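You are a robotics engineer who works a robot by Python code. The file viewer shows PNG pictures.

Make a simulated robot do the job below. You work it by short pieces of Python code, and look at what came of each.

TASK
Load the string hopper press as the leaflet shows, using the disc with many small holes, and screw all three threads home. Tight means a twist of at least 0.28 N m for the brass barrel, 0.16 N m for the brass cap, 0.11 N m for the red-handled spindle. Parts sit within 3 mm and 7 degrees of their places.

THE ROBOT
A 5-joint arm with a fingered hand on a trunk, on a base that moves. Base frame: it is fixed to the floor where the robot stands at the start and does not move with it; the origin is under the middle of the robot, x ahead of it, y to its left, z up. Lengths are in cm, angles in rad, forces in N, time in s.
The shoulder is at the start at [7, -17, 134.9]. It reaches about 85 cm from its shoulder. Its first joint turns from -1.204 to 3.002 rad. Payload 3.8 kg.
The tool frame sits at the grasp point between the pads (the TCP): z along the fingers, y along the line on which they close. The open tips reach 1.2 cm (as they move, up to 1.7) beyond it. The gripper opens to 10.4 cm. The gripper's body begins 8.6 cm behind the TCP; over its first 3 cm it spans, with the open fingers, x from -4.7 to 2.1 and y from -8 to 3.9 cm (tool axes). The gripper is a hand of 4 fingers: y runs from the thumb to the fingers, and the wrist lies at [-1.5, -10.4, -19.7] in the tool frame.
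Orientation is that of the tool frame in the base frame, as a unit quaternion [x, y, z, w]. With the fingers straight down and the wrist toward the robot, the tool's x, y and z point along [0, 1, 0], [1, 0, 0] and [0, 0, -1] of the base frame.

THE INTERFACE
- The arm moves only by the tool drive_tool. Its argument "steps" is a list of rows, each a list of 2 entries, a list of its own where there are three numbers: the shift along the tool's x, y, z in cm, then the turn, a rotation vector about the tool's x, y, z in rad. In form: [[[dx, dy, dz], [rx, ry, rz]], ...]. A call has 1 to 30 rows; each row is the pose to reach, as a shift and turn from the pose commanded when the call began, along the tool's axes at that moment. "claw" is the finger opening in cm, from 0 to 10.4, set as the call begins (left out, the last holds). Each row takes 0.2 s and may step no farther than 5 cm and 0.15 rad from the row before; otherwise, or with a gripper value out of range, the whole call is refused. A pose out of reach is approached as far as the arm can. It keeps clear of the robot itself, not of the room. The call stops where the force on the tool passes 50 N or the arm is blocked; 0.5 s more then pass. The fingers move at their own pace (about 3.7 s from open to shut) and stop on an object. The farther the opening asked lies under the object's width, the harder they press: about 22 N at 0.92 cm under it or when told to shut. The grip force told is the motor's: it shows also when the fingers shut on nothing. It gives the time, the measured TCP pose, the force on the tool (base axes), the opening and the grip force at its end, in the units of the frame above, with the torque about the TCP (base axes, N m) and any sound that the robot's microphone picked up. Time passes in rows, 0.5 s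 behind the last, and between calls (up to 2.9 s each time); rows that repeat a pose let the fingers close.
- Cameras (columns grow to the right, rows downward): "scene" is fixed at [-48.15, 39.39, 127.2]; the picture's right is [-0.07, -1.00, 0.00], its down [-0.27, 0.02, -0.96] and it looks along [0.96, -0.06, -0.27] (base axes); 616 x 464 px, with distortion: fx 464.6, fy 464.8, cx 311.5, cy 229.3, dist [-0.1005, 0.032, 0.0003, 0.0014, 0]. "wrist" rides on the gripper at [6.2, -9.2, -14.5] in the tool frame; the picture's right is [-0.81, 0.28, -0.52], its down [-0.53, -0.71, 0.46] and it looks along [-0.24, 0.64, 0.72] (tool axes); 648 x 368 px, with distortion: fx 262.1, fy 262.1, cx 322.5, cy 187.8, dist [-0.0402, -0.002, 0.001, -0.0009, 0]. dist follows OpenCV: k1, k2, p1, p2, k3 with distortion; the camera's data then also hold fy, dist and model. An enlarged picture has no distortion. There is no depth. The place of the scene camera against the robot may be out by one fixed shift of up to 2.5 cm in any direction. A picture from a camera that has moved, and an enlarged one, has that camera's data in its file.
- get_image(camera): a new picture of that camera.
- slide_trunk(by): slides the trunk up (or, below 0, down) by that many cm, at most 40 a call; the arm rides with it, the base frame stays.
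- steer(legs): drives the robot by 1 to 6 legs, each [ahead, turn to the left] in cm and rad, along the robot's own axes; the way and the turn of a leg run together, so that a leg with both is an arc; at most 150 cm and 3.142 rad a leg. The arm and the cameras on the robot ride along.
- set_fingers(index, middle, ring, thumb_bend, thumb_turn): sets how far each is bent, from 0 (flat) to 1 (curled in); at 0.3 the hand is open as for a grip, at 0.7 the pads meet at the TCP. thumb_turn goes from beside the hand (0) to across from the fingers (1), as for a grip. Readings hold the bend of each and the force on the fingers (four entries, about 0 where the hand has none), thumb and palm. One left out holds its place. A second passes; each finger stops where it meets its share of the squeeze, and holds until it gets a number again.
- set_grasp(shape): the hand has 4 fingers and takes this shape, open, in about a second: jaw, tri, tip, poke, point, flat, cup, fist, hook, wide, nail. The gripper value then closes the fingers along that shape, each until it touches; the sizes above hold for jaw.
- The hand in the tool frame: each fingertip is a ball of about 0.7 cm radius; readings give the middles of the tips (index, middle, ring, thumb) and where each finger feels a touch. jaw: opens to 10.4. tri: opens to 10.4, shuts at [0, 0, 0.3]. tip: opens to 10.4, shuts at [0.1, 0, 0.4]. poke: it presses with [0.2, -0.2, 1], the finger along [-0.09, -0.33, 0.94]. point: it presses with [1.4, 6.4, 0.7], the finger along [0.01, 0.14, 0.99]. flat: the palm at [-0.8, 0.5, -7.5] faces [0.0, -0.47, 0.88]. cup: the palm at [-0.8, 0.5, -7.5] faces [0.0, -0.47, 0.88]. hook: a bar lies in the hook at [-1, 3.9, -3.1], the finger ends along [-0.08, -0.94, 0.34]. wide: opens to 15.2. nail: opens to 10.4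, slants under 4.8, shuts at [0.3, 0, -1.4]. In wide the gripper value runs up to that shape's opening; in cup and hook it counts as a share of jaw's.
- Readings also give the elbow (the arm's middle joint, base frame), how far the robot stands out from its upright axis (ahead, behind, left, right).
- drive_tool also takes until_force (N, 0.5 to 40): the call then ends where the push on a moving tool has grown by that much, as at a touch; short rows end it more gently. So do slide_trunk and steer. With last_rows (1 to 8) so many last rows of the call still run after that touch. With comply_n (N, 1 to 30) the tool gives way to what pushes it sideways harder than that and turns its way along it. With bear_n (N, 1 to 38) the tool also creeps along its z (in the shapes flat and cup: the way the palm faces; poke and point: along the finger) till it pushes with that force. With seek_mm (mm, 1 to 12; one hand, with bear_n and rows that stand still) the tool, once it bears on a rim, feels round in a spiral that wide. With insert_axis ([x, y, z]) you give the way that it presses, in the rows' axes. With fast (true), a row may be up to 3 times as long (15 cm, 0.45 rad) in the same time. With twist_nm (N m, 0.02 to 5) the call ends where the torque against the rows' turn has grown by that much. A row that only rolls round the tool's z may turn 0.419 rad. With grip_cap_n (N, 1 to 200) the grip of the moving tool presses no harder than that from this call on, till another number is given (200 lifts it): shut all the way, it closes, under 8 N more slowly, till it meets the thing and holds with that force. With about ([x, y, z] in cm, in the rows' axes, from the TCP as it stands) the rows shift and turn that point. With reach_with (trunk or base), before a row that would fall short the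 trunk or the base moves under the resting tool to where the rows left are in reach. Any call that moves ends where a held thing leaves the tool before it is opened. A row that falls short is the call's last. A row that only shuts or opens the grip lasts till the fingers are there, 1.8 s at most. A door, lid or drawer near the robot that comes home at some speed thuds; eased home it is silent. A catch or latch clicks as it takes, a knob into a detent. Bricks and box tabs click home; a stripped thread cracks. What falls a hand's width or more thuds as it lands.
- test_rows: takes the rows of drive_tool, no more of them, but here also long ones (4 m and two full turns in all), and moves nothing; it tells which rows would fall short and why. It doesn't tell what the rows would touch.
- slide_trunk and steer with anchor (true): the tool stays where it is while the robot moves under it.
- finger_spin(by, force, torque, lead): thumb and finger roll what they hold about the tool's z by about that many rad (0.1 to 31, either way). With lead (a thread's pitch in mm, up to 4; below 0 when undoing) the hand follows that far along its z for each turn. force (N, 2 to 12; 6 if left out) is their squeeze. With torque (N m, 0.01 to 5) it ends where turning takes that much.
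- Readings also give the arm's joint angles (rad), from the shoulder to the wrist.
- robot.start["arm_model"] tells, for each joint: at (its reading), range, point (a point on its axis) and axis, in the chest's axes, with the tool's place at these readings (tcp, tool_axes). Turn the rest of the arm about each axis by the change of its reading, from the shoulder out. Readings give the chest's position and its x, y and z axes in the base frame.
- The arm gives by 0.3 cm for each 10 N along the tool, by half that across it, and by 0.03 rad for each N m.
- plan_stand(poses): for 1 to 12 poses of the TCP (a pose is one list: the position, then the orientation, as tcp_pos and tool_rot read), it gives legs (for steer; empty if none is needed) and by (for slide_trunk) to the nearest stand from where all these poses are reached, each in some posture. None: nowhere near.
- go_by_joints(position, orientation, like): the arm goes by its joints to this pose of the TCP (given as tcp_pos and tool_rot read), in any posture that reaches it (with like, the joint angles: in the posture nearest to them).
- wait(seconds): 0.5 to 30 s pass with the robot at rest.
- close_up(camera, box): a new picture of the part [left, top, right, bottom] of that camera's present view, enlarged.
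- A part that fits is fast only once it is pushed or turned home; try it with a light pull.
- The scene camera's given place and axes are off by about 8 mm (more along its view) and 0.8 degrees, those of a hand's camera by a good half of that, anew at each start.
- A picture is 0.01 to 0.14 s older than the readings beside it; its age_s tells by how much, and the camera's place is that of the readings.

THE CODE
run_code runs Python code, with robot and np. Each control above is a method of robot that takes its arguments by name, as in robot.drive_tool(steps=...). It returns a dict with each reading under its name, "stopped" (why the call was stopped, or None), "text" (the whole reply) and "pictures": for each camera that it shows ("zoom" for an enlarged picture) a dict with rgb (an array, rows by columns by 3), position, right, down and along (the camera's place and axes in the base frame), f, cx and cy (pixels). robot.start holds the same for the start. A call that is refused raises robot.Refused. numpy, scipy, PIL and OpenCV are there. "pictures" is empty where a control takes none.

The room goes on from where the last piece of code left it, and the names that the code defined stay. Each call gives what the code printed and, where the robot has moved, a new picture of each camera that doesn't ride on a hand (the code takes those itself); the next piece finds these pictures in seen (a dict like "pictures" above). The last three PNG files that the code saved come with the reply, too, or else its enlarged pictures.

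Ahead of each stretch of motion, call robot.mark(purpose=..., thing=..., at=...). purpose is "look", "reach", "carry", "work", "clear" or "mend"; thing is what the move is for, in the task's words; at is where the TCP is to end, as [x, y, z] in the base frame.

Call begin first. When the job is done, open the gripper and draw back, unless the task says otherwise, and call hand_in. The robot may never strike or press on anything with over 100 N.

Request:
begin()

```text
The code runs in /workdir/runs/start0.
clock: 0.0
tcp_pos: [40.97, -24.92, 102.83]
tool_rot: [0.707, 0.707, 0.0, 0.001]
contact_force: [0.3, 0.2, -0.4]
torque: [-0.03, -0.01, 0.0]
grip_width: 10.39
grasp_force: 0.1
shape: jaw
bend: [0.3, 0.3, 0.3, 0.3, 0.97]
finger forces: [0.1, 0.0, 0.0, 0.0, 0.1, 0.1]
fingertips: [[0.64, 5.73, 0.23], [-1.09, 5.94, 0.35], [-2.82, 5.97, 0.01], [-0.02, -5.93, 0.07]]
joint angles: [-0.925, 2.45, 0.0, 2.416, 0.0, -0.845, 2.45]
elbow: [29.77, -38.63, 148.39]
trunk travel left (down, up): [-80.2, 13.8]
robot x, y, heading: [-0.15, -0.46, 0.001]
stands out: [48.6, 27.2, 30.9, 46.3]
chest position: [0.09, -0.03, 134.94]
chest axes: [[1.0, 0.0, -0.0001], [0.0, 1.0, 0.0002], [0.0001, -0.0002, 1.0]]
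at 0 s; pictures: scene
```

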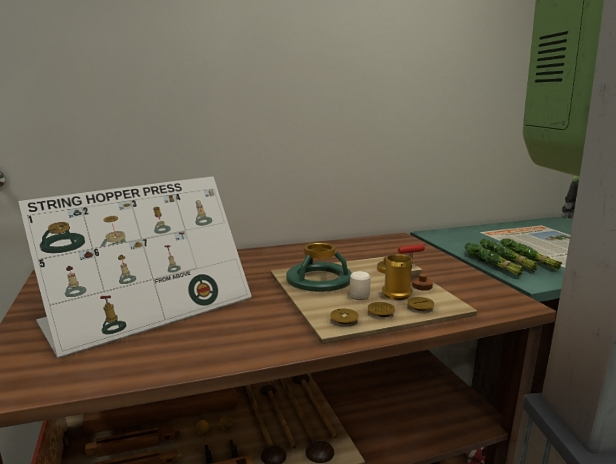

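```python
from PIL import Image
import json
def save(p,name):
    Image.fromarray(np.asarray(p['rgb']).astype(np.uint8)).save(name)
r=robot.close_up(camera='scene',box=[10,165,260,365]); save(r['pictures']['zoom'],'leaf.png')
print(r['text'])
r=robot.close_up(camera='scene',box=[270,220,480,350]); save(r['pictures']['zoom'],'parts.png')
r=robot.get_image(camera='wrist'); save(r['pictures']['wrist'],'w.png')
print({k:v for k,v in r['pictures']['wrist'].items() if k!='rgb'})
print({k:v for k,v in robot.start.items() if k!='pictures'})
print({k:v for k,v in robot.start['pictures']['scene'].items() if k!='rgb'})
```

```text
2.20 times; it has an f, cx and cy of its own
{'position': array([ 31.86, -18.68, 117.4 ]), 'right': array([ 0.276 , -0.81  ,  0.5174]), 'down': array([-0.7128, -0.5336, -0.4552]), 'along': array([ 0.6448, -0.2432, -0.7247]), 'f': 262.1, 'cx': 322.5, 'cy': 187.8, 'fy': 262.1, 'dist': array([-0.0402, -0.002 ,  0.001 , -0.0009,  0.    ]), 'model': 'radial', 'age_s': 0.013}
{'stopped': None, 'text': 'clock: 0.0\ntcp_pos: [40.97, -24.92, 102.83]\ntool_rot: [0.707, 0.707, 0.0, 0.001]\ncontact_force: [0.3, 0.2, -0.4]\ntorque: [-0.03, -0.01, 0.0]\ngrip_width: 10.39\ngrasp_force: 0.1\nshape: jaw\nbend: [0.3, 0.3, 0.3, 0.3, 0.97]\nfinger forces: [0.1, 0.0, 0.0, 0.0, 0.1, 0.1]\nfingertips: [[0.64, 5.73, 0.23], [-1.09, 5.94, 0.35], [-2.82, 5.97, 0.01], [-0.02, -5.93, 0.07]]\njoint angles: [-0.925, 2.45, 0.0, 2.416, 0.0, -0.845, 2.45]\nelbow: [29.77, -38.63, 148.39]\ntrunk travel left (down, up): [-80.2, 13.8]\nrobot x, y, heading: [-0.15, -0.46, 0.001]\nstands out: [48.6, 27.2, 30.9, 46.3]\nchest position: [0.09, -0.03, 134.94]\nchest axes: [[1.0, 0.0, -0.0001], [0.0, 1.0, 0.0002], [0.0001, -0.0002, 1.0]]', 'clock': 0.0, 'tcp_pos': [40.97, -24.92, 102.83], 'tool_rot':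 [0.707, 0.707, 0.0, 0.001], 'contact_force': [0.3, 0.2, -0.4], 'torque': [-0.03, -0.01, 0.0], 'grip_width': 10.39, 'grasp_force': 0.1, 'shape': 'jaw', 'bend': [0.3, 0.3, 0.3, 0.3, 0.97], 'finger forces': [0.1, 0.0, 0.0, 0.0, 0.1, 0.1], 'fingertips': [[0.64, 5.73, 0.23], [-1.09, 5.94, 0.35], [-2.82, 5.97, 0.01], [-0.02, -5.93, 0.07]], 'joint angles': [-0.925, 2.45, 0.0, 2.416, 0.0, -0.845, 2.45], 'elbow': [29.77, -38.63, 148.39], 'trunk travel left (down, up)': [-80.2, 13.8], 'robot x, y, heading': [-0.15, -0.46, 0.001], 'stands out': [48.6, 27.2, 30.9, 46.3], 'chest position': [0.09, -0.03, 134.94], 'chest axes': [[1.0, 0.0, -0.0001], [0.0, 1.0, 0.0002], [0.0001, -0.0002, 1.0]], 'arm_model': {'at': [-0.92537, 2.45044, 0.0, 2.41466, 0.0, -0.84404, 2.44974], 'range': [[-1.15192, 2.96706], [-0.40143, 2.56563], [0.0, 0.0], [0.03491, 2.51327], [0.0, 0.0], [-2.00713, 2.00713], [-3.00197, 3.00197]], 'point': [[6.99, -10.01, 0.01], [6.99, -16.93, 0.01], [13.26, -23.42, 4.73], [29.67, -38.57, 13.38], [31.67, -35.51, 4.57], [30.51, -26.33, -12.34], [33.82, -26.33, -16.73]], 'axis': [[0.0, -1.0, 0.0002], [-0.6015, 0.0002, 0.7988], [0.0, 0.0, 0.0], [0.5092, 0.7706, 0.3833], [0.0, 0.0, 0.0], [0.5092, 0.7706, 0.3833], [0.6016, -0.0002, -0.7988]], 'slides': [False, False, False, False, False, False, False], 'tcp': [40.95, -24.84, -32.07], 'tool_axes': [[-0.0004, 1.0, -0.0006], [1.0, 0.0004, -0.0002], [-0.0002, -0.0006, -1.0]]}}
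{'position': array([-48.15,  39.39, 127.2 ]), 'right': array([-0.0672, -0.9977,  0.    ]), 'down': array([-0.272 ,  0.0183, -0.9621]), 'along': array([ 0.9599, -0.0647, -0.2726]), 'f': 464.6, 'cx': 311.5, 'cy': 229.3, 'fy': 464.8, 'dist': array([-0.1005,  0.032 ,  0.0003,  0.0014,  0.    ]), 'model': 'radial', 'age_s': 0.066}
at 0 s; pictures: leaf.png, parts.png, w.png
```

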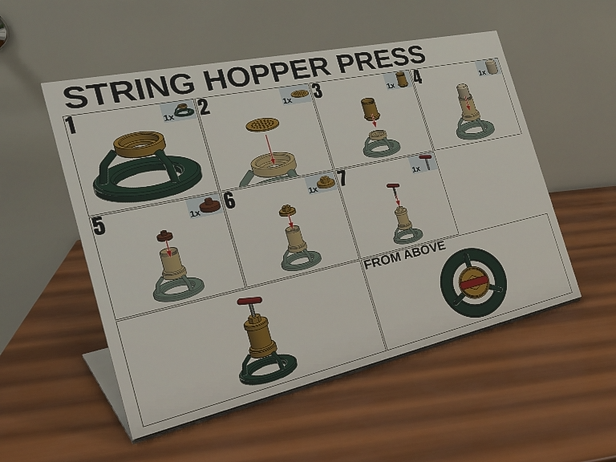

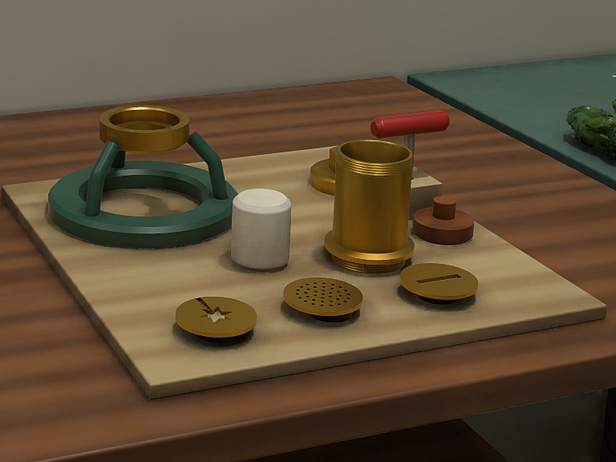

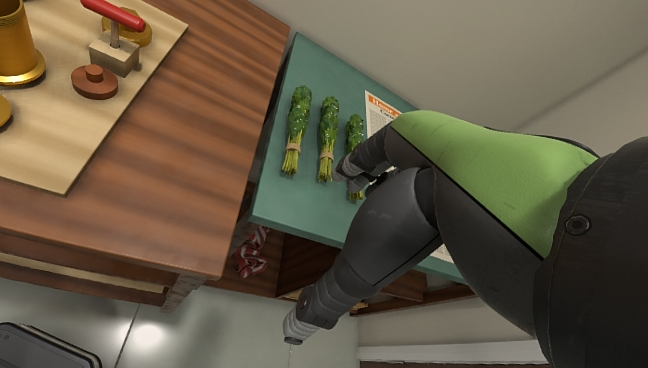

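```python
def zoom(cam,box,name=None):
    r=robot.close_up(camera=cam,box=box); p=r['pictures']['zoom']
    if name: save(p,name)
    return p
zoom('scene',[22,195,132,275],'l1.png')
zoom('scene',[125,180,225,255],'l2.png')
zoom('scene',[35,230,195,345],'l3.png')
```

```text
at 0 s; pictures: l1.png, l2.png, l3.png
```

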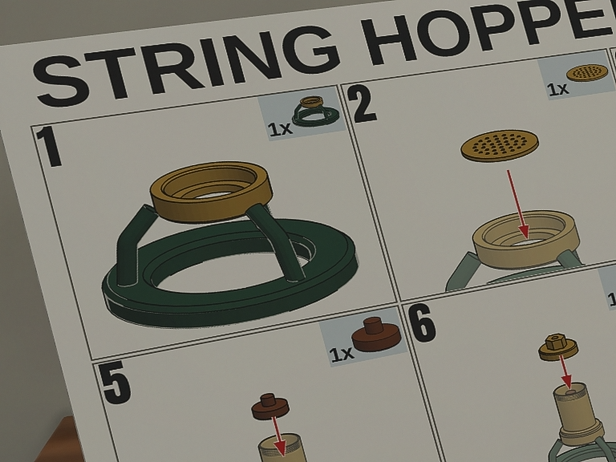

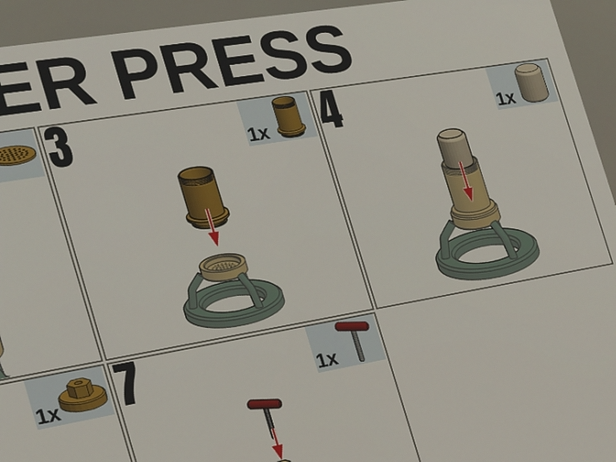

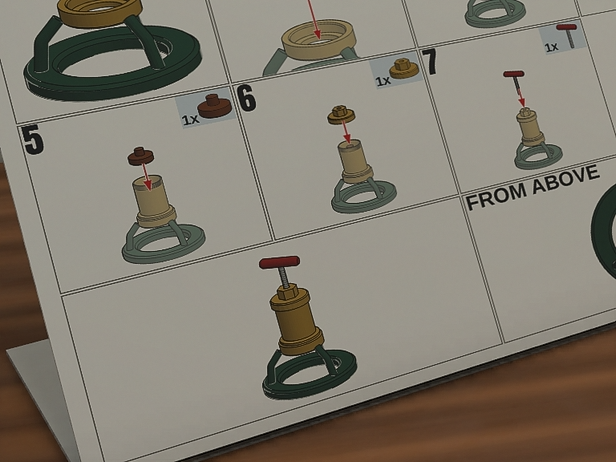

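```python
Z1=zoom('scene',[280,232,364,296],'p1.png')
Z2=zoom('scene',[360,238,444,302],'p2.png')
Z3=zoom('scene',[325,262,440,348],'p3.png')
print({k:v for k,v in Z1.items() if k!='rgb'})
```

```text
{'position': array([-48.15,  39.39, 127.2 ]), 'right': array([-0.0672, -0.9977,  0.    ]), 'down': array([-0.272 ,  0.0183, -0.9621]), 'along': array([ 0.9599, -0.0647, -0.2726]), 'f': 3343.8, 'cx': 232.2, 'cy': -19.5, 'age_s': 0.066}
at 0 s; pictures: p1.png, p2.png, p3.png
```

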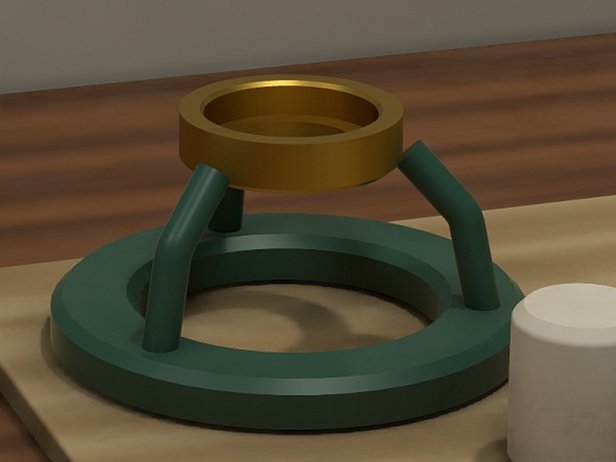

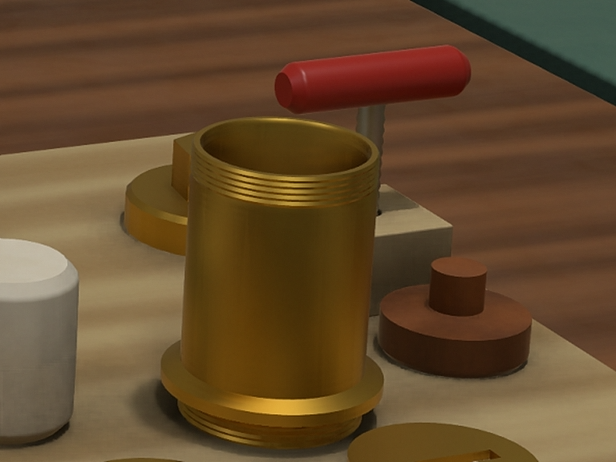

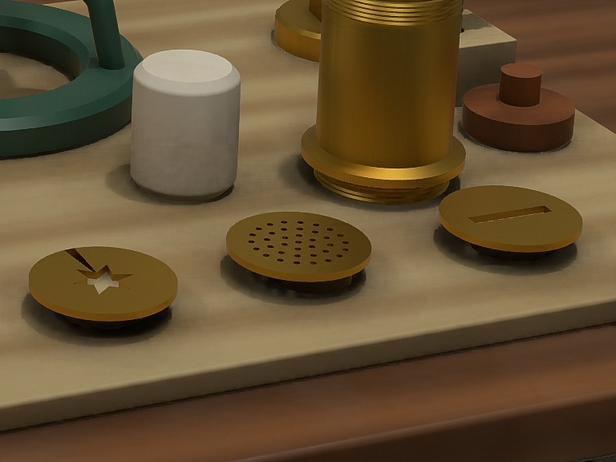

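```python
W1=zoom('wrist',[0,0,200,114],'w1.png')
W2=zoom('wrist',[0,80,320,300],'w2.png')
print({k:v for k,v in W1.items() if k!='rgb'})
print({k:v for k,v in W2.items() if k!='rgb'})
Z4=zoom('scene',[380,210,580,360],'p4.png')
print({k:v for k,v in Z4.items() if k!='rgb'})
```

```text
{'position': array([ 31.86, -18.68, 117.4 ]), 'right': array([ 0.276 , -0.81  ,  0.5174]), 'down': array([-0.7128, -0.5336, -0.4552]), 'along': array([ 0.6448, -0.2432, -0.7247]), 'f': 703.4, 'cx': 979.4, 'cy': 572.8, 'age_s': 0.013}
{'position': array([ 31.86, -18.68, 117.4 ]), 'right': array([ 0.276 , -0.81  ,  0.5174]), 'down': array([-0.7128, -0.5336, -0.4552]), 'along': array([ 0.6448, -0.2432, -0.7247]), 'f': 404.6, 'cx': 581.5, 'cy': 183.3, 'age_s': 0.013}
{'position': array([-48.15,  39.39, 127.2 ]), 'right': array([-0.0672, -0.9977,  0.    ]), 'down': array([-0.272 ,  0.0183, -0.9621]), 'along': array([ 0.9599, -0.0647, -0.2726]), 'f': 1364.7, 'cx': -201.7, 'cy': 61.1, 'age_s': 0.066}
at 0 s; pictures: w1.png, w2.png, p4.png
```

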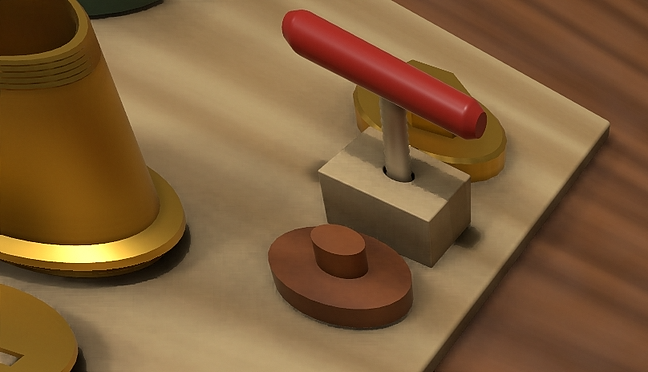

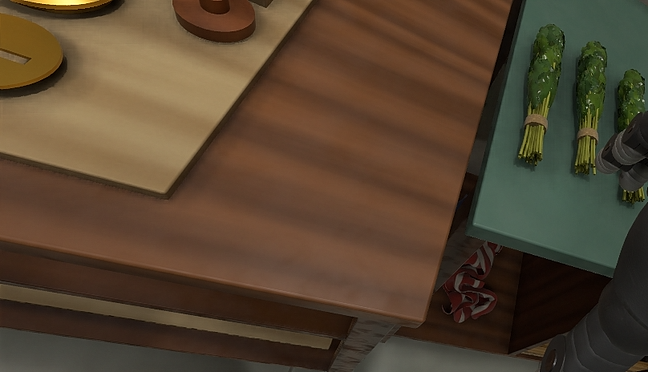

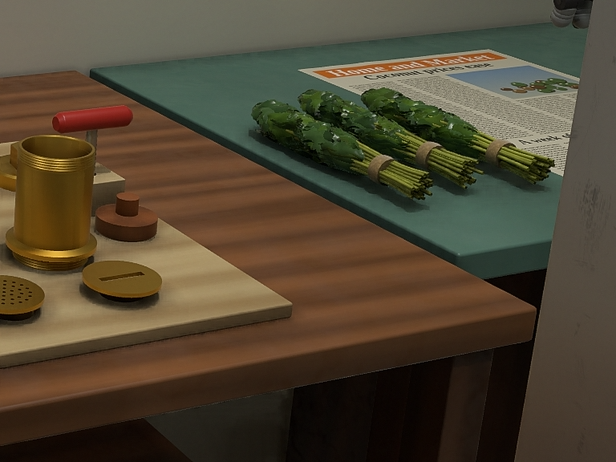

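```python
import cv2
from scipy.spatial.transform import Rotation as Rot
np.set_printoptions(precision=3,suppress=True,linewidth=150)
def ray(p,u,v):
    if 'dist' in p:
        K=np.array([[p['f'],0,p['cx']],[0,p.get('fy',p['f']),p['cy']],[0,0,1]])
        x,y=cv2.undistortPoints(np.array([[[u,v]]],float),K,np.array(p['dist']))[0,0]
    else:
        x=(u-p['cx'])/p['f']; y=(v-p['cy'])/p['f']
    d=p['along']+x*p['right']+y*p['down']
    return np.array(p['position'],float),d/np.linalg.norm(d)
def proj(p,X):
    X=np.atleast_2d(X)-p['position']
    z=X@p['along']; x=X@p['right']/z; y=X@p['down']/z
    if 'dist' in p:
        k1,k2,p1,p2,k3=p['dist']; r2=x*x+y*y; s=1+k1*r2+k2*r2**2+k3*r2**3
        x,y=x*s+2*p1*x*y+p2*(r2+2*x*x), y*s+p1*(r2+2*y*y)+2*p2*x*y
    return np.stack([p['f']*x+p['cx'],p.get('fy',p['f'])*y+p['cy']],1)
def tri(*rays):
    A=np.zeros((3,3));b=np.zeros(3)
    for o,d in rays:
        M=np.eye(3)-np.outer(d,d);A+=M;b+=M@o
    X=np.linalg.solve(A,b)
    return X,[round(float(np.linalg.norm(np.cross(X-o,d))),2) for o,d in rays]
def onz(p,u,v,z):
    o,d=ray(p,u,v); return o+d*(z-o[2])/d[2]
print('piston knob',tri(ray(Z2,459,267),ray(W1,337,239)))
print('board corner',tri(ray(Z4,292,304),ray(W2,165,193)))
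print('table corner',tri(ray(Z4,536,308),ray(W2,424,320)))
print('hole',tri(ray(Z2,368,213),ray(W1,398,174)))
print('handle end',tri(ray(Z2,467,69),ray(W1,481,124)))
print('block corner',tri(ray(Z2,452,225),ray(W1,428,223)))
```

```text
piston knob (array([55.183,  5.237, 85.87 ]), [0.17, 0.17])
board corner (array([41.17 , -2.983, 82.633]), [0.16, 0.16])
table corner (array([ 41.752, -22.328,  81.289]), [0.04, 0.04])
hole (array([60.632,  6.855, 85.835]), [0.17, 0.17])
handle end (array([61.554,  3.342, 90.857]), [0.2, 0.2])
block corner (array([59.154,  4.219, 85.786]), [0.08, 0.08])
at 0 s; pictures: none, as the robot has not moved
```

```python
zb=82.7
def size(p,u0,u1,X): 
    d=(np.array(X)-p['position']); 
    o,a=ray(p,u0,proj(p,X)[0,1]);o,b=ray(p,u1,proj(p,X)[0,1])
    return np.linalg.norm(d)*np.linalg.norm(a-b)
def base(p,uc,vb,u0,u1,z=zb):
    F=onz(p,uc,vb,z); D=size(p,u0,u1,F)
    d=F-p['position'];d[2]=0;d/=np.linalg.norm(d)
    for i in range(3):
        C=F+d*D/2; D=size(p,u0,u1,C)
    return C,D
def zat(p,u,v,C):
    o,d=ray(p,u,v); t=((np.array(C[:2])-o[:2])@d[:2])/(d[:2]@d[:2]); return o+t*d
C,D=base(Z1,287,433,50,526);print('stand',C,D, zat(Z1,291,108,C), size(Z1,179,403,zat(Z1,291,108,C)),size(Z1,203,380,zat(Z1,291,108,C)), zat(Z1,291,155,C))
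C,D=base(Z2,270,450,178,362);print('barrel',C,D, zat(Z2,285,148,C), size(Z2,190,380,zat(Z2,285,148,C)),size(Z2,203,371,zat(Z2,285,148,C)),zat(Z2,272,372,C),size(Z2,161,384,C))
C,D=base(Z2,454,377,379,531);print('piston',C,D, zat(Z2,459,267,C), size(Z2,431,487,C),zat(Z2,456,311,C))
C,D=base(Z3,184,200,131,239);print('dough',C,D, zat(Z3,187,66,C))
C,D=base(Z3,298,281,226,372,z=zb+.8);print('disc',C,D, zat(Z3,299,243,C))
C,D=base(Z3,103,320,28,178,z=zb+.8);print('disc star',C,D)
C,D=base(Z3,511,253,439,582,z=zb+.8);print('disc slot',C,D)
C,D=base(Z2,213,254,125,300);print('cap',C,D)
print(onz(W1,430,110,zb+1.2))
S=robot.start['pictures']['scene']
for uv in [(271,270),(322,338),(477,312)]: print(onz(S,*uv,zb))
print(onz(W1,609,122,zb))
for uv in [(0,414),(555,312),(412,233),(58,357),(252,297)]: print(onz(S,*uv,81.6))
```

```text
stand [62.093 29.995 82.7  ] 16.834062205498658 [62.086 29.911 91.249] 7.7810438320711715 6.149672629772657 [62.086 29.903 89.525]
barrel [50.417 12.595 82.7  ] 5.910632587974099 [50.43  12.641 91.846] 5.9563976613874985 5.26595968948108 [50.436 12.665 84.127] 7.160438776100684
piston [55.278  5.    82.7  ] 5.058072820540661 [55.307  5.086 85.669] 1.862822037627374 [55.306  5.083 84.064]
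dough [51.043 21.358 82.7  ] 4.751326120205768 [51.052 21.406 87.977]
disc [41.942 18.208 83.5  ] 5.871245547402062 [41.949 18.236 83.76 ]
disc star [39.23  26.593 83.5  ] 5.89155662410786
disc slot [43.742  8.82  83.5  ] 5.794794461505622
cap [67.745 10.486 82.7  ] 6.508342794537821
[68.143 11.234 83.9  ]
[69.264 42.388 82.7  ]
[31.649 31.986 82.7  ]
[40.258 -2.669 82.7  ]
[78.9   7.16 82.7 ]
[12.008 83.309 81.6  ]
[ 40.702 -21.466  81.6  ]
[105.295  -6.358  81.6  ]
[28.6 81.6 81.6]
[54.325 46.707 81.6  ]
at 0 s; pictures: none, as the robot has not moved
```

```python
from scipy.optimize import least_squares
AM=robot.start['arm_model']
q0=np.array(AM['at']);QR=np.array(AM['range']);PT=np.array(AM['point']);AX=np.array(AM['axis'])
act=[0,1,3,5,6]
T0=np.array(AM['tcp']);R0=np.array(AM['tool_axes']).T
def fk(q,full=False):
    R=np.eye(3);t=np.zeros(3);pts=[]
    for i in act:
        a=AX[i]/np.linalg.norm(AX[i]); Ri=Rot.from_rotvec(a*(q[i]-q0[i])).as_matrix()
        pts.append(R@PT[i]+t)
        t=t+R@(PT[i]-Ri@PT[i]);R=R@Ri
    if full: return R@T0+t,R@R0,pts
    return R@T0+t,R@R0
def Rdown(yaw):
    # yaw: direction of tool y in base
    y=np.array([np.cos(yaw),np.sin(yaw),0]);z=np.array([0,0,-1.]);return np.stack([np.cross(y,z),y,z],1)
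def ik6(P,R,qi=None,base=(0.09,-0.03,0.0),h0=134.9):
    Rb=Rot.from_rotvec([0,0,base[2]]).as_matrix()
    def f(x):
        q=np.zeros(7);q[act]=x[:5];p,r=fk(q)
        p=Rb@p+np.array([base[0],base[1],x[5]]);r=Rb@r
        return np.r_[(p-P),20*Rot.from_matrix(r@R.T).as_rotvec(),1e-4*(x[5]-h0)]
    x0=np.r_[(q0 if qi is None else qi)[act],h0]
    lo=np.r_[QR[act,0],54.7];hi=np.r_[QR[act,1],148.7]
    s=least_squares(f,np.clip(x0,lo+1e-3,hi-1e-3),bounds=(lo,hi))
    q=np.zeros(7);q[act]=s.x[:5]
    return q,s.x[5],np.linalg.norm(s.fun[:6])
rng=np.random.default_rng(0)
def ikall(P,R,base=(0.09,-0.03,0.0),n=8):
    out=[]
    for k in range(n):
        qi=q0 if k==0 else rng.uniform(QR[:,0],QR[:,1])
        q,h,e=ik6(np.array(P,float),R,qi,base)
        if e<0.05 and not any(np.abs(q-o[0]).max()<0.02 for o in out): out.append((q,h,e))
    return out
for nm,P in [('stand',[62,30,95]),('disc',[42,18,84]),('piston',[55,5,85])]:
    for yaw in np.arange(-1.2,2.9,0.3):
        o=ikall(P,Rdown(yaw))
        print(nm,round(yaw,2),[(q[act].round(2).tolist(),round(h,1)) for q,h,e in o])
```

```text
stand -1.2 []
stand -0.9 []
stand -0.6 []
stand -0.3 []
stand 0.0 []
stand 0.3 []
stand 0.6 []
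stand 0.9 []
stand 1.2 []
stand 1.5 []
stand 1.8 []
stand 2.1 []
stand 2.4 []
stand 2.7 []
disc -1.2 []
disc -0.9 []
disc -0.6 []
disc -0.3 []
disc 0.0 []
disc 0.3 []
disc 0.6 []
disc 0.9 []
disc 1.2 []
disc 1.5 []
disc 1.8 []
disc 2.1 []
disc 2.4 []
disc 2.7 []
piston -1.2 []
piston -0.9 []
piston -0.6 []
piston -0.3 []
piston 0.0 []
piston 0.3 []
piston 0.6 [([0.29, -0.36, 1.38, -1.13, -0.59], np.float64(134.2))]
piston 0.9 []
piston 1.2 []
piston 1.5 []
piston 1.8 []
piston 2.1 []
piston 2.4 []
piston 2.7 []
at 0 s; pictures: none, as the robot has not moved
```

```python
import time
qz=np.zeros(7);p,r,pts=fk(qz,True);print(p,r,np.array(pts))
def axes(q):
    R=np.eye(3);out=[]
    for i in act:
        a=AX[i]/np.linalg.norm(AX[i]);out.append(R@a);R=R@Rot.from_rotvec(a*(q[i]-q0[i])).as_matrix()
    return np.array(out)
print(axes(qz))
print('j7 axis in tool',R0.T@AX[6], 'pt', R0.T@(PT[6]-T0), R0.T@(PT[5]-T0))
def quat(R): return Rot.from_matrix(R).as_quat().tolist()
for nm,P in [('stand',[62,30,95]),('disc',[42,18,84]),('piston',[55,5,85])]:
    for yaw in [-0.6,0,0.6,1.2,1.8]:
        try:
            r=robot.plan_stand(poses=[P+quat(Rdown(yaw))]);print(nm,yaw,r['text'])
        except Exception as e: print(nm,yaw,e)
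try:
    import matplotlib; print(matplotlib.__version__)
except Exception as e: print(e)
```

```text
[  3.464 -15.452 -84.323] [[ 0.     0.799 -0.602]
 [ 1.    -0.    -0.   ]
 [-0.    -0.602 -0.799]] [[  6.99  -10.01    0.01 ]
 [  6.991 -16.93    0.011]
 [  9.957 -16.935 -33.94 ]
 [  6.995 -16.942 -62.282]
 [  6.994 -16.945 -67.78 ]]
[[ 0. -1.  0.]
 [-1.  0.  0.]
 [-0. -1.  0.]
 [-0. -1.  0.]
 [ 0. -0. -1.]]
j7 axis in tool [0.    0.602 0.799] pt [ -1.496  -7.134 -15.338] [ -1.498 -10.445 -19.727]
stand -0.6 legs: [[0.0, -1.25], [-47.43, 0.0], [0.0, 1.773]]
by: -10.0
stand 0 legs: [[0.0, -1.571], [-7.5, 0.0], [0.0, 2.618]]
by: 0.0
stand 0.6 legs: [[0.0, -0.785], [10.61, 0.0], [0.0, 1.833]]
by: -10.0
stand 1.2 legs: [[0.0, -1.107], [16.77, 0.0], [0.0, 2.677]]
by: 0.0
stand 1.8 legs: [[0.0, -1.571], [-22.5, 0.0], [0.0, 2.618]]
by: 0.0
disc -0.6 legs: [[0.0, -1.429], [-53.03, 0.0], [0.0, 1.429]]
by: 0.0
disc 0 legs: [[0.0, -1.326], [-30.92, 0.0], [0.0, 1.588]]
by: 0.0
disc 0.6 legs: [[0.0, -1.571], [-7.5, 0.0], [0.0, 2.094]]
by: 10.0
disc 1.2 legs: None
by: None
disc 1.8 legs: [[0.0, -1.571], [-15.0, 0.0], [0.0, 2.094]]
by: -30.0
piston -0.6 legs: [[0.0, 1.047]]
by: 0.0
piston 0 legs: [[0.0, -1.571], [-15.0, 0.0], [0.0, 1.833]]
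by: 0.0
piston 0.6 legs: [[0.0, 0.785], [-10.61, 0.0], [0.0, -0.524]]
by: -20.0
piston 1.2 legs: [[0.0, 0.524]]
by: -40.0
piston 1.8 legs: [[0.0, -1.571], [-7.5, 0.0], [0.0, 2.094]]
by: -50.0
No module named 'matplotlib'
at 0 s; pictures: scene
```

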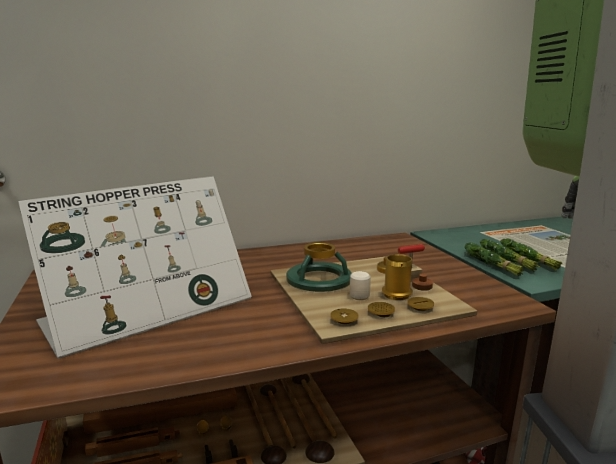

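```python
W3=zoom('wrist',[0,220,260,368],'w3.png')
Z5=zoom('scene',[316,270,616,464],'p5.png')
Z6=zoom('scene',[0,300,400,464],'p6.png')
for p in (W3,Z5): print({k:v for k,v in p.items() if k in('f','cx','cy')},p['rgb'].shape)
```

```text
{'f': 569.2, 'cx': 784.0, 'cy': -67.8} (372, 648, 3)
{'f': 901.2, 'cx': -8.7, 'cy': -24.0} (462, 616, 3)
at 0 s; pictures: w3.png, p5.png, p6.png
```

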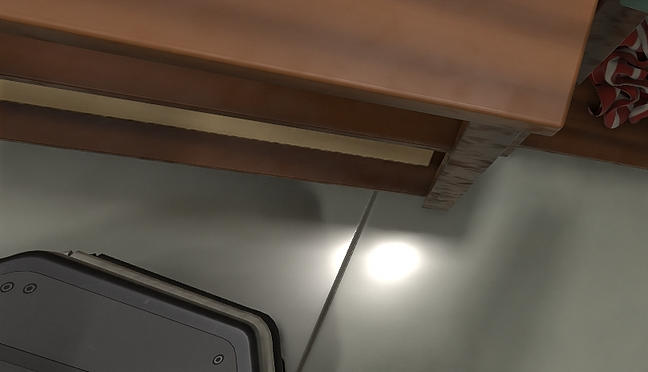

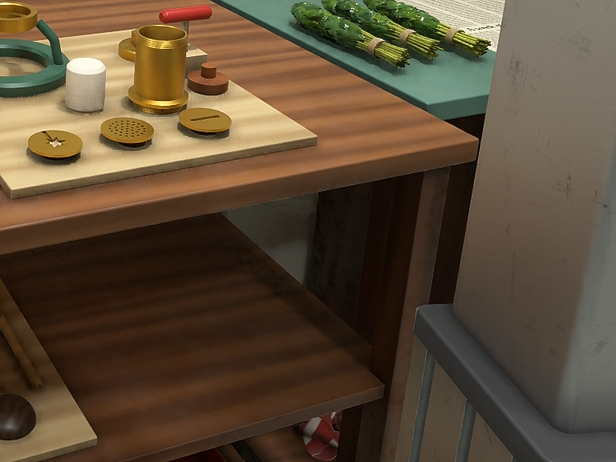

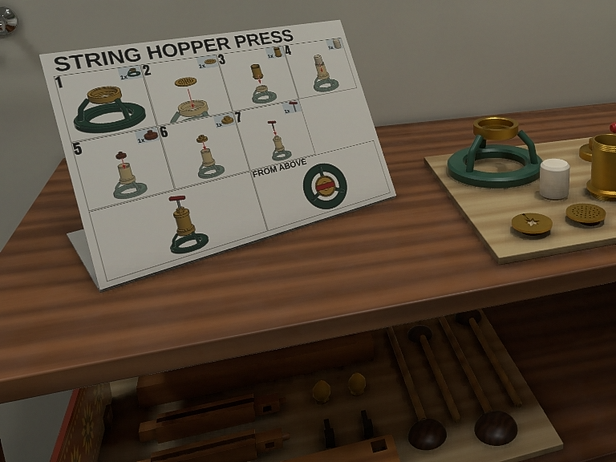

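```python
nT=np.array([0.964,0.264,0])
print('leg foot',onz(W3,423,208,0),onz(W3,423,208,0)@nT)
for z in (5,10,20,30):
    print(z,[onz(W3,u,v,z)[:2].round(1) for u,v in [(0,258),(35,251),(98,253),(270,315),(285,360)]], 'shelf',onz(W3,0,140,z)@nT,onz(W3,423,196,z)@nT)
def ikd(P,base,h,qi=None,zdir=(0,0,-1)):
    Rb=Rot.from_rotvec([0,0,base[2]]).as_matrix()
    def f(x):
        q=np.zeros(7);q[act]=x;p,r=fk(q)
        p=Rb@p+np.array([base[0],base[1],h]);r=Rb@r
        return np.r_[(p-P),20*(r[:,2]-np.array(zdir))]
    x0=np.array([0.3,0,1.4,-1.1,0]) if qi is None else np.array(qi)[act]
    s=least_squares(f,np.clip(x0,QR[act,0]+1e-3,QR[act,1]-1e-3),bounds=(QR[act,0],QR[act,1]))
    q=np.zeros(7);q[act]=s.x;r=Rb@fk(q)[1]
    return q,np.arctan2(r[1,1],r[0,1]),np.linalg.norm(s.fun)
PTS=dict(disc=[42,18.2,84],barrel=[50.4,12.6,89],dough=[51,21.4,86],piston=[55.3,5,85],cap=[68,10.8,85],spindle=[60.6,6.9,91],st0=[62,30,91],st1=[62,30,100],st2=[62,30,112])
for th in (0.7,0.85):
  for h in (134.9,125):
    print('th',th,'h',h)
    for k,P in PTS.items():
        sols=[]
        for t in range(10):
            q,y,e=ikd(np.array(P,float),(0,0,th),h,None if t==0 else (q0 if t==1 else rng.uniform(QR[:,0],QR[:,1])))
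            if e<0.02 and not any(abs(q-s[0]).max()<0.02 for s in sols): sols.append((q,y))
        print('  ',k,[(q[act].round(2).tolist(),round(float(y-th),2)) for q,y in sols])
```

```text
leg foot [ 43.327 -17.576   0.   ] 37.12658332697226
5 [array([22.4, 18.9]), array([23.9, 16.8]), array([25.6, 11.6]), array([25.6, -9. ]), array([ 22. , -13.8])] shelf 38.62057095724766 38.27839480668993
10 [array([22.8, 17.2]), array([24.3, 15.2]), array([25.9, 10.2]), array([25.9, -9.4]), array([ 22.5, -14. ])] shelf 38.04943879722775 37.72248400568059
20 [array([23.6, 13.8]), array([25., 12.]), array([26.4,  7.6]), array([ 26.4, -10.3]), array([ 23.3, -14.5])] shelf 36.907174477187915 36.61066240366191
30 [array([24.5, 10.5]), array([25.7,  8.9]), array([27. ,  4.9]), array([ 27. , -11.1]), array([ 24.2, -14.9])] shelf 35.764910157148094 35.49884080164323
th 0.7 h 134.9
   disc [([-0.14, -0.06, 1.91, -1.13, -0.1], 0.07)]
   barrel [([-0.04, 0.19, 1.98, -1.32, 0.32], -0.25)]
   dough [([0.12, 0.02, 1.7, -1.18, 0.04], -0.03)]
   piston [([-0.08, 0.38, 1.82, -1.19, 0.66], -0.52)]
   cap [([0.36, 0.32, 1.26, -1.06, 0.52], -0.55)]
   spindle [([0.12, 0.4, 1.79, -1.4, 0.69], -0.64)]
   st0 [([0.57, 0.02, 1.2, -1.13, 0.03], -0.04)]
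   st1 [([0.64, 0.03, 1.4, -1.4, 0.04], -0.04)]
   st2 [([0.82, 0.03, 1.52, -1.7, 0.03], -0.05)]
th 0.7 h 125
   disc [([-0.06, -0.07, 2.19, -1.5, -0.12], 0.09)]
   barrel [([0.1, 0.21, 2.21, -1.69, 0.36], -0.31)]
   dough [([0.21, 0.02, 1.95, -1.51, 0.04], -0.04)]
   piston [([0.01, 0.43, 2.08, -1.6, 0.77], -0.67)]
   cap [([0.41, 0.37, 1.53, -1.4, 0.58], -0.63)]
   spindle [([0.27, 0.44, 1.98, -1.77, 0.74], -0.76), ([-0.98, 2.41, 1.95, -0.45, 2.48], -0.08)]
   st0 [([0.65, 0.03, 1.42, -1.42, 0.04], -0.04)]
   st1 [([0.79, 0.03, 1.51, -1.65, 0.03], -0.05)]
   st2 [([1.03, 0.03, 1.5, -1.89, 0.02], -0.04)]
th 0.85 h 134.9
   disc [([-0.22, 0.11, 1.98, -1.12, 0.18], -0.12)]
   barrel [([-0.15, 0.39, 2.04, -1.34, 0.67], -0.5)]
   dough [([0.03, 0.19, 1.79, -1.2, 0.32], -0.27)]
   piston [([-0.22, 0.56, 1.88, -1.25, 1.03], -0.79)]
   cap [([0.24, 0.48, 1.34, -1.15, 0.85], -0.86)]
   spindle [([0.02, 0.57, 1.84, -1.54, 1.11], -1.03)]
   st0 [([0.48, 0.19, 1.34, -1.19, 0.28], -0.31)]
   st1 [([0.56, 0.2, 1.53, -1.47, 0.29], -0.34)]
   st2 [([0.75, 0.22, 1.65, -1.78, 0.26], -0.36)]
th 0.85 h 125
   disc [([-0.14, 0.13, 2.27, -1.5, 0.22], -0.16)]
   barrel [([0.0, 0.43, 2.27, -1.77, 0.76], -0.65), ([-1.04, 2.4, 2.26, -0.83, 2.54], -0.17)]
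   dough [([0.13, 0.22, 2.04, -1.56, 0.37], -0.33)]
   piston [([-0.08, 0.61, 2.11, -1.77, 1.24], -1.12)]
   cap [([0.31, 0.54, 1.59, -1.53, 0.96], -1.03)]
   spindle [([0.2, 0.61, 1.98, -1.97, 1.21], -1.27), ([-0.86, 2.0, 1.62, 0.42, 1.4], 0.75)]
   st0 [([0.57, 0.21, 1.54, -1.5, 0.29], -0.35)]
   st1 [([0.71, 0.22, 1.64, -1.73, 0.27], -0.36)]
   st2 [([0.98, 0.22, 1.63, -1.98, 0.2], -0.35)]
at 0 s; pictures: none, as the robot has not moved
```

```python
for a in (0.05,0.1,0.2,0.4,0.8,-0.05,-0.1,-0.2,-0.4,-0.8):
    r=robot.test_rows(steps=[[[0,0,0],[0,0,a]]]); print(a,r['text'])
for s in ([0,0,5],[0,0,-10],[10,0,0],[0,10,0]):
    r=robot.test_rows(steps=[[s,[0,0,0]]]); print(s,r['text'])
for a in np.arange(-0.6,0.61,0.1):
    q,h,e=ik6(np.array([41.04,-24.87,102.83]),Rdown(a)); print(round(a,2),q[act],round(h,1),round(e,3))
```

```text
0.05 every row is in reach
fingertips at the last pose, as now bent (base frame): [[46.8, -24.5, 102.6], [46.8, -26.2, 102.5], [46.7, -27.9, 102.9], [35.1, -24.6, 102.7]]
0.1 would fall short: row 1 (row 1: the arm can't take that pose from this posture; short by 0.2 cm and 0.052 rad; no clear posture reaches the last pose from here; it does with the tool turned by [-0.209, -0.157, 0.0] rad about the base axes; with reach_with the robot looks for a place from which the rows are in reach)
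fingertips at the last pose, as now bent (base frame): [[46.8, -24.8, 102.6], [46.7, -26.5, 102.5], [46.5, -28.2, 102.9], [35.1, -24.3, 102.7]]
0.2 would fall short: row 1 (row 1: the arm can't take that pose from this posture; short by 0.2 cm and 0.157 rad; no clear posture reaches the last pose from here; it does with the base -30.0 cm ahead and 0.0 to the left and the trunk moved by -30.0; it does with the tool turned by [0.297, -0.436, 0.0] rad about the base axes; with reach_with the robot looks for a place from which the rows are in reach)
fingertips at the last pose, as now bent (base frame): [[46.8, -25.4, 102.6], [46.5, -27.1, 102.5], [46.2, -28.8, 102.9], [35.2, -23.7, 102.7]]
0.4 would fall short: row 1 (row 1: the arm can't take that pose from this posture; short by 0.1 cm and 0.367 rad; the last pose is in reach with the trunk moved by 5.0 cm; with reach_with the robot looks for a place from which the rows are in reach)
fingertips at the last pose, as now bent (base frame): [[46.5, -26.6, 102.6], [46.0, -28.2, 102.5], [45.3, -29.7, 102.9], [35.5, -22.6, 102.7]]
0.8 would fall short: row 1 (row 1: the arm can't take that pose from this posture; short by 0.1 cm and 0.768 rad; no clear posture reaches the last pose from here; it does with the tool turned by [0.175, -0.192, 0.0] rad about the base axes; with reach_with the robot looks for a place from which the rows are in reach)
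fingertips at the last pose, as now bent (base frame): [[45.4, -28.6, 102.6], [44.3, -29.9, 102.5], [43.1, -31.0, 102.9], [36.8, -20.6, 102.7]]
-0.05 every row is in reach
fingertips at the last pose, as now bent (base frame): [[46.7, -24.0, 102.6], [46.9, -25.7, 102.5], [47.0, -27.4, 102.9], [35.1, -25.2, 102.7]]
-0.1 would fall short: row 1 (row 1: the arm can't take that pose from this posture; short by 0.2 cm and 0.052 rad; no clear posture reaches the last pose from here; with reach_with the robot looks for a place from which the rows are in reach)
fingertips at the last pose, as now bent (base frame): [[46.7, -23.7, 102.6], [46.9, -25.4, 102.5], [47.1, -27.1, 102.9], [35.1, -25.5, 102.7]]
-0.2 would fall short: row 1 (row 1: the arm can't take that pose from this posture; short by 0.2 cm and 0.157 rad; no clear posture reaches the last pose from here; with reach_with the robot looks for a place from which the rows are in reach)
fingertips at the last pose, as now bent (base frame): [[46.5, -23.1, 102.6], [47.0, -24.8, 102.5], [47.3, -26.4, 102.9], [35.2, -26.0, 102.7]]
-0.4 would fall short: row 1 (row 1: the arm can't take that pose from this posture; short by 0.1 cm and 0.367 rad; no clear posture reaches the last pose from here; with reach_with the robot looks for a place from which the rows are in reach)
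fingertips at the last pose, as now bent (base frame): [[46.1, -22.0, 102.6], [46.8, -23.6, 102.5], [47.5, -25.1, 102.9], [35.5, -27.2, 102.7]]
-0.8 would fall short: row 1 (row 1: the arm can't take that pose from this posture; short by 0.1 cm and 0.768 rad; no clear posture reaches the last pose from here; it does with the tool turned by [-0.262, 0.0, 0.0] rad about the base axes; with reach_with the robot looks for a place from which the rows are in reach)
fingertips at the last pose, as now bent (base frame): [[44.6, -20.3, 102.6], [45.9, -21.4, 102.5], [47.1, -22.6, 102.9], [36.8, -29.1, 102.7]]
[0, 0, 5] would fall short: row 1 (row 1: the arm can't take that pose from this posture; short by 4.7 cm and 0.0 rad; the last pose is in reach with the trunk moved by -5.0 cm; with reach_with the robot looks for a place from which the rows are in reach)
fingertips at the last pose, as now bent (base frame): [[46.8, -24.3, 97.6], [46.9, -26.0, 97.5], [46.9, -27.7, 97.9], [35.1, -24.9, 97.7]]
[0, 0, -10] would fall short: row 1 (row 1: the arm can't take that pose from this posture; short by 9.9 cm and 0.0 rad; the last pose is in reach with the trunk moved by 10.0 cm; with reach_with the robot looks for a place from which the rows are in reach)
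fingertips at the last pose, as now bent (base frame): [[46.8, -24.3, 112.6], [46.9, -26.0, 112.5], [46.9, -27.7, 112.9], [35.1, -24.9, 112.7]]
[10, 0, 0] would fall short: row 1 (row 1: joint 2 at its end (1 is at the shoulder); short by 8.8 cm and 0.0 rad; no clear posture reaches the last pose from here; it does with the base -20.0 cm ahead and 0.0 to the left; with reach_with the robot looks for a place from which the rows are in reach)
fingertips at the last pose, as now bent (base frame): [[46.8, -14.3, 102.5], [46.9, -16.0, 102.4], [46.9, -17.7, 102.8], [35.1, -14.9, 102.7]]
[0, 10, 0] would fall short: row 1 (row 1: joint 2 at its end (1 is at the shoulder); short by 6.3 cm and 0.0 rad; no clear posture reaches the last pose from here; it does with the base 10.0 cm ahead and 0.0 to the left; with reach_with the robot looks for a place from which the rows are in reach)
fingertips at the last pose, as now bent (base frame): [[56.8, -24.3, 102.5], [56.9, -26.0, 102.5], [56.9, -27.7, 102.9], [45.1, -24.9, 102.7]]
-0.6 [-1.152  2.533  2.389 -1.112  3.002] 139.2 4.569
-0.5 [-1.152  2.566  2.38  -1.093  2.99 ] 139.3 3.403
-0.4 [-1.135  2.566  2.379 -1.067  2.908] 139.1 2.469
-0.3 [-1.099  2.566  2.388 -1.034  2.821] 138.3 1.584
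-0.2 [-1.063  2.566  2.394 -0.992  2.735] 137.5 0.731
-0.1 [-1.018  2.553  2.4   -0.937  2.636] 136.6 0.0
-0.0 [-0.925  2.45   2.415 -0.844  2.45 ] 134.9 0.0
0.1 [-0.866  2.364  2.408 -0.751  2.286] 134.1 0.0
0.2 [-0.828  2.295  2.389 -0.658  2.141] 133.7 0.0
0.3 [-0.803  2.241  2.363 -0.563  2.011] 133.7 0.0
0.4 [-0.787  2.202  2.333 -0.467  1.897] 133.7 0.0
0.5 [-0.776  2.176  2.299 -0.37   1.796] 133.8 0.0
0.6 [-0.769  2.162  2.264 -0.271  1.706] 133.8 0.0
at 0 s; pictures: scene
```

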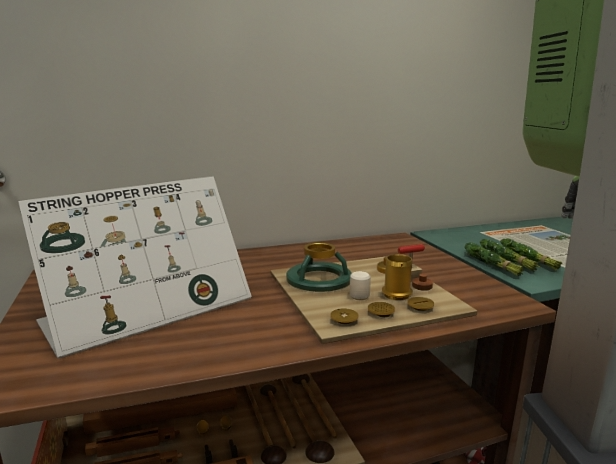

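```python
SH=np.array([6.99,-16.93,0.01]);L1=np.hypot(2.966,33.95);L2=np.hypot(2.962,28.342);a1=np.arctan2(2.966,33.95);a2=np.arctan2(2.962,28.342)
WT=np.array([-1.498,-10.445,-19.727]);AT=np.array([0,0.602,0.799]);AT/=np.linalg.norm(AT)
def cons(P,R,s):
    # P in chest frame; returns constraint value and joints
    W=P+R@WT-SH;a=R@AT;d=np.linalg.norm(W)
    if d>L1+L2-0.05 or d<10: return None
    n=np.cross(W,a);nn=np.linalg.norm(n)
    if nn<1e-6: return None
    n=s*n/nn
    b=np.arccos((L1**2+d*d-L2**2)/(2*L1*d));g=np.pi-np.arccos((L1**2+L2**2-d*d)/(2*L1*L2))
    w=W/d;ang=-(b+a1);u=w*np.cos(ang)+np.cross(n,w)*np.sin(ang)
    xax=np.cross(n,u)
    q4=g+a1+a2
    fo=u*np.cos(q4)+xax*np.sin(q4)
    q6=np.arctan2(np.cross(fo,a)@n,fo@a)
    q1=np.arctan2(xax[2],xax[0]);q2=np.arctan2(-u[1],-n[1])
    q7=np.arctan2(np.cross(-n,R[:,0])@a,-n@R[:,0])
    return xax[1],np.array([q1,q2,q4,q6,q7])
print(cons(T0,R0,1),cons(T0,R0,-1))
from scipy.optimize import brentq
def zsol(x,y,yaw):
    R=Rdown(yaw);out=[]
    zs=np.arange(-70,40,1.5)
    for s in (1,-1):
        v=[cons(np.array([x,y,z]),R,s) for z in zs]
        for i in range(len(zs)-1):
            if v[i] is not None and v[i+1] is not None and v[i][0]*v[i+1][0]<0:
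                z=brentq(lambda z:cons(np.array([x,y,z]),R,s)[0],zs[i],zs[i+1]);c,q=cons(np.array([x,y,z]),R,s)
                if abs(c)<1e-4 and (q>QR[act,0]).all() and (q<QR[act,1]).all(): out.append((round(z,1),q.round(2).tolist()))
    return out
for th in (0.75,1.0,1.3,1.6):
    c,s=np.cos(th),np.sin(th);x,y=62*c+30*s,-62*s+30*c
    print('th',th,x,y)
    for yaw in np.arange(-2.4,1.7,0.2):
        o=zsol(x,y,yaw)
        if o: print('  ',round(yaw,1),o)
```

```text
(np.float64(-0.00018414837080046875), array([-0.925,  2.451,  2.415, -0.844,  2.45 ])) (np.float64(-0.5684231967708249), array([ 0.063, -0.358,  2.415, -1.945, -0.692]))
th 0.75 65.81387267087692 -20.310937055232092
th 1.0 58.742872508061566 -35.9621318820454
   -0.6 [(-45.4, [0.36, 0.35, 1.4, -1.22, 0.57])]
   0.0 [(-28.0, [-0.93, 2.51, 1.65, -0.08, 2.51])]
   0.2 [(-22.4, [-0.79, 2.46, 1.61, 0.15, 2.31])]
   0.4 [(-15.9, [-0.67, 2.45, 1.52, 0.43, 2.16])]
th 1.3 45.4916729372402 -51.71564263712835
   -1.8 [(-35.8, [0.36, 0.7, 1.54, -1.96, 1.52])]
   -1.6 [(-42.9, [0.23, 0.66, 1.48, -1.68, 1.45])]
   -1.4 [(-48.2, [0.16, 0.63, 1.4, -1.42, 1.34])]
   -1.2 [(-53.4, [0.12, 0.6, 1.27, -1.14, 1.2])]
   -1.0 [(-59.8, [0.15, 0.54, 0.99, -0.79, 1.01])]
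   -0.4 [(-40.2, [-1.08, 2.01, 1.62, -0.31, 2.35])]
   -0.2 [(-38.7, [-0.98, 1.92, 1.59, -0.14, 2.09])]
   0.0 [(-37.6, [-0.93, 1.88, 1.53, 0.04, 1.88])]
   0.2 [(-36.3, [-0.9, 1.87, 1.46, 0.24, 1.72])]
   0.4 [(-34.6, [-0.88, 1.89, 1.37, 0.45, 1.58])]
   0.6 [(-32.4, [-0.88, 1.93, 1.29, 0.65, 1.45])]
   0.8 [(-29.7, [-0.88, 1.98, 1.19, 0.87, 1.33])]
   1.0 [(-26.4, [-0.89, 2.03, 1.09, 1.08, 1.22]), (7.0, [-0.61, 2.32, 0.46, 1.88, 1.59])]
   1.2 [(-22.7, [-0.9, 2.1, 0.98, 1.3, 1.11]), (1.9, [-0.67, 2.29, 0.53, 1.88, 1.37])]
   1.4 [(-18.2, [-0.91, 2.17, 0.84, 1.53, 0.99]), (-3.8, [-0.78, 2.27, 0.58, 1.87, 1.14])]
th 1.6 28.176837708565248 -62.84954905761198
   -2.0 [(-63.7, [0.2, 0.64, 0.54, -0.95, 1.8])]
   -1.8 [(-64.5, [0.11, 0.65, 0.61, -0.84, 1.69])]
   -1.6 [(-65.4, [0.07, 0.65, 0.62, -0.69, 1.55])]
   -1.4 [(-66.9, [0.1, 0.64, 0.48, -0.45, 1.38])]
   -0.8 [(-48.0, [-1.05, 1.5, 1.48, -0.35, 2.18])]
   -0.6 [(-48.6, [-0.95, 1.4, 1.39, -0.17, 1.89])]
   -0.4 [(-48.6, [-0.91, 1.37, 1.31, 0.02, 1.69])]
   -0.2 [(-47.8, [-0.91, 1.38, 1.23, 0.22, 1.54])]
   0.0 [(-46.4, [-0.93, 1.41, 1.16, 0.41, 1.41])]
   0.2 [(-44.5, [-0.95, 1.46, 1.09, 0.6, 1.3])]
   0.4 [(-42.2, [-0.98, 1.52, 1.01, 0.79, 1.19])]
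   0.6 [(-39.8, [-1.01, 1.58, 0.94, 0.98, 1.08])]
   0.8 [(-37.1, [-1.05, 1.65, 0.86, 1.16, 0.97])]
   1.0 [(-34.6, [-1.1, 1.72, 0.78, 1.32, 0.85])]
at 0 s; pictures: none, as the robot has not moved
```

```python
LOG=[]
def keep(r,show=True):
    global ST
    ST=r;LOG.append({k:v for k,v in r.items() if k!='pictures'})
    if show: print(r['text'])
    return r
robot.mark(purpose='reach',thing='disc with many small holes',at=[47.1,9.2,102.8])
r=keep(robot.steer(legs=[[0,0.74]]))
V={}
def wpic(name):
    p=robot.get_image(camera='wrist')['pictures']['wrist'];V[name]=p;save(p,name+'.png');return p
p=wpic('a0');print(p['position'],p['along'])
```

```text
clock: 2.5
tcp_pos: [47.15, 8.62, 102.84]
tool_rot: [0.408, 0.913, 0.0, -0.001]
contact_force: [-0.2, 0.6, 0.9]
torque: [-0.01, 0.0, 0.04]
grip_width: 10.39
grasp_force: 0.1
shape: jaw
bend: [0.3, 0.3, 0.3, 0.3, 0.97]
finger forces: [0.1, 0.0, 0.1, 0.0, 0.1, 0.0]
fingertips: [[0.64, 5.73, 0.23], [-1.09, 5.94, 0.35], [-2.82, 5.97, 0.01], [-0.02, -5.93, 0.07]]
joint angles: [-0.925, 2.447, 0.0, 2.416, 0.0, -0.845, 2.447]
elbow: [47.76, -9.29, 147.99]
trunk travel left (down, up): [-80.2, 13.8]
robot x, y, heading: [0.08, 0.1, 0.728]
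stands out: [48.5, 27.2, 30.9, 46.4]
chest position: [0.11, -0.07, 134.94]
chest axes: [[0.7466, 0.6652, 0.0002], [-0.6652, 0.7466, 0.0005], [0.0002, -0.0005, 1.0]]
[ 36.14   7.25 117.36] [ 0.643  0.247 -0.725]
at 2 s; pictures: scene, a0.png
```

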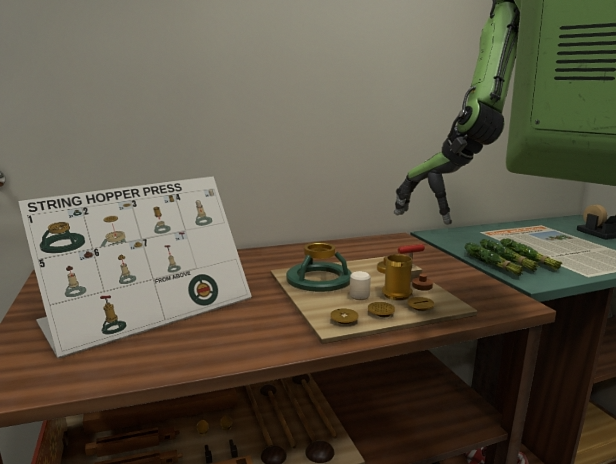

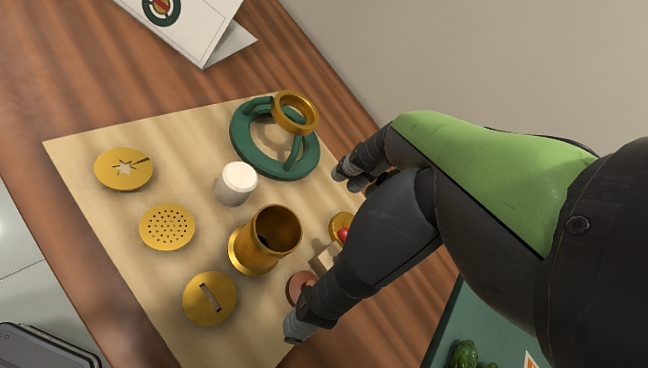

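```python
A1=zoom('wrist',[200,80,380,185],'a1.png')
A2=zoom('wrist',[120,150,320,280],'a2.png')
A3=zoom('wrist',[30,60,340,330],'a3.png')
A4=zoom('wrist',[240,82,348,143]);A5=zoom('wrist',[113,197,221,258]);A6=zoom('wrist',[270,130,420,220]);A7=zoom('wrist',[240,270,380,355])
SA=zoom('scene',[370,150,480,235]);STA=ST
```

```text
at 2 s; pictures: a1.png, a2.png, a3.png
```

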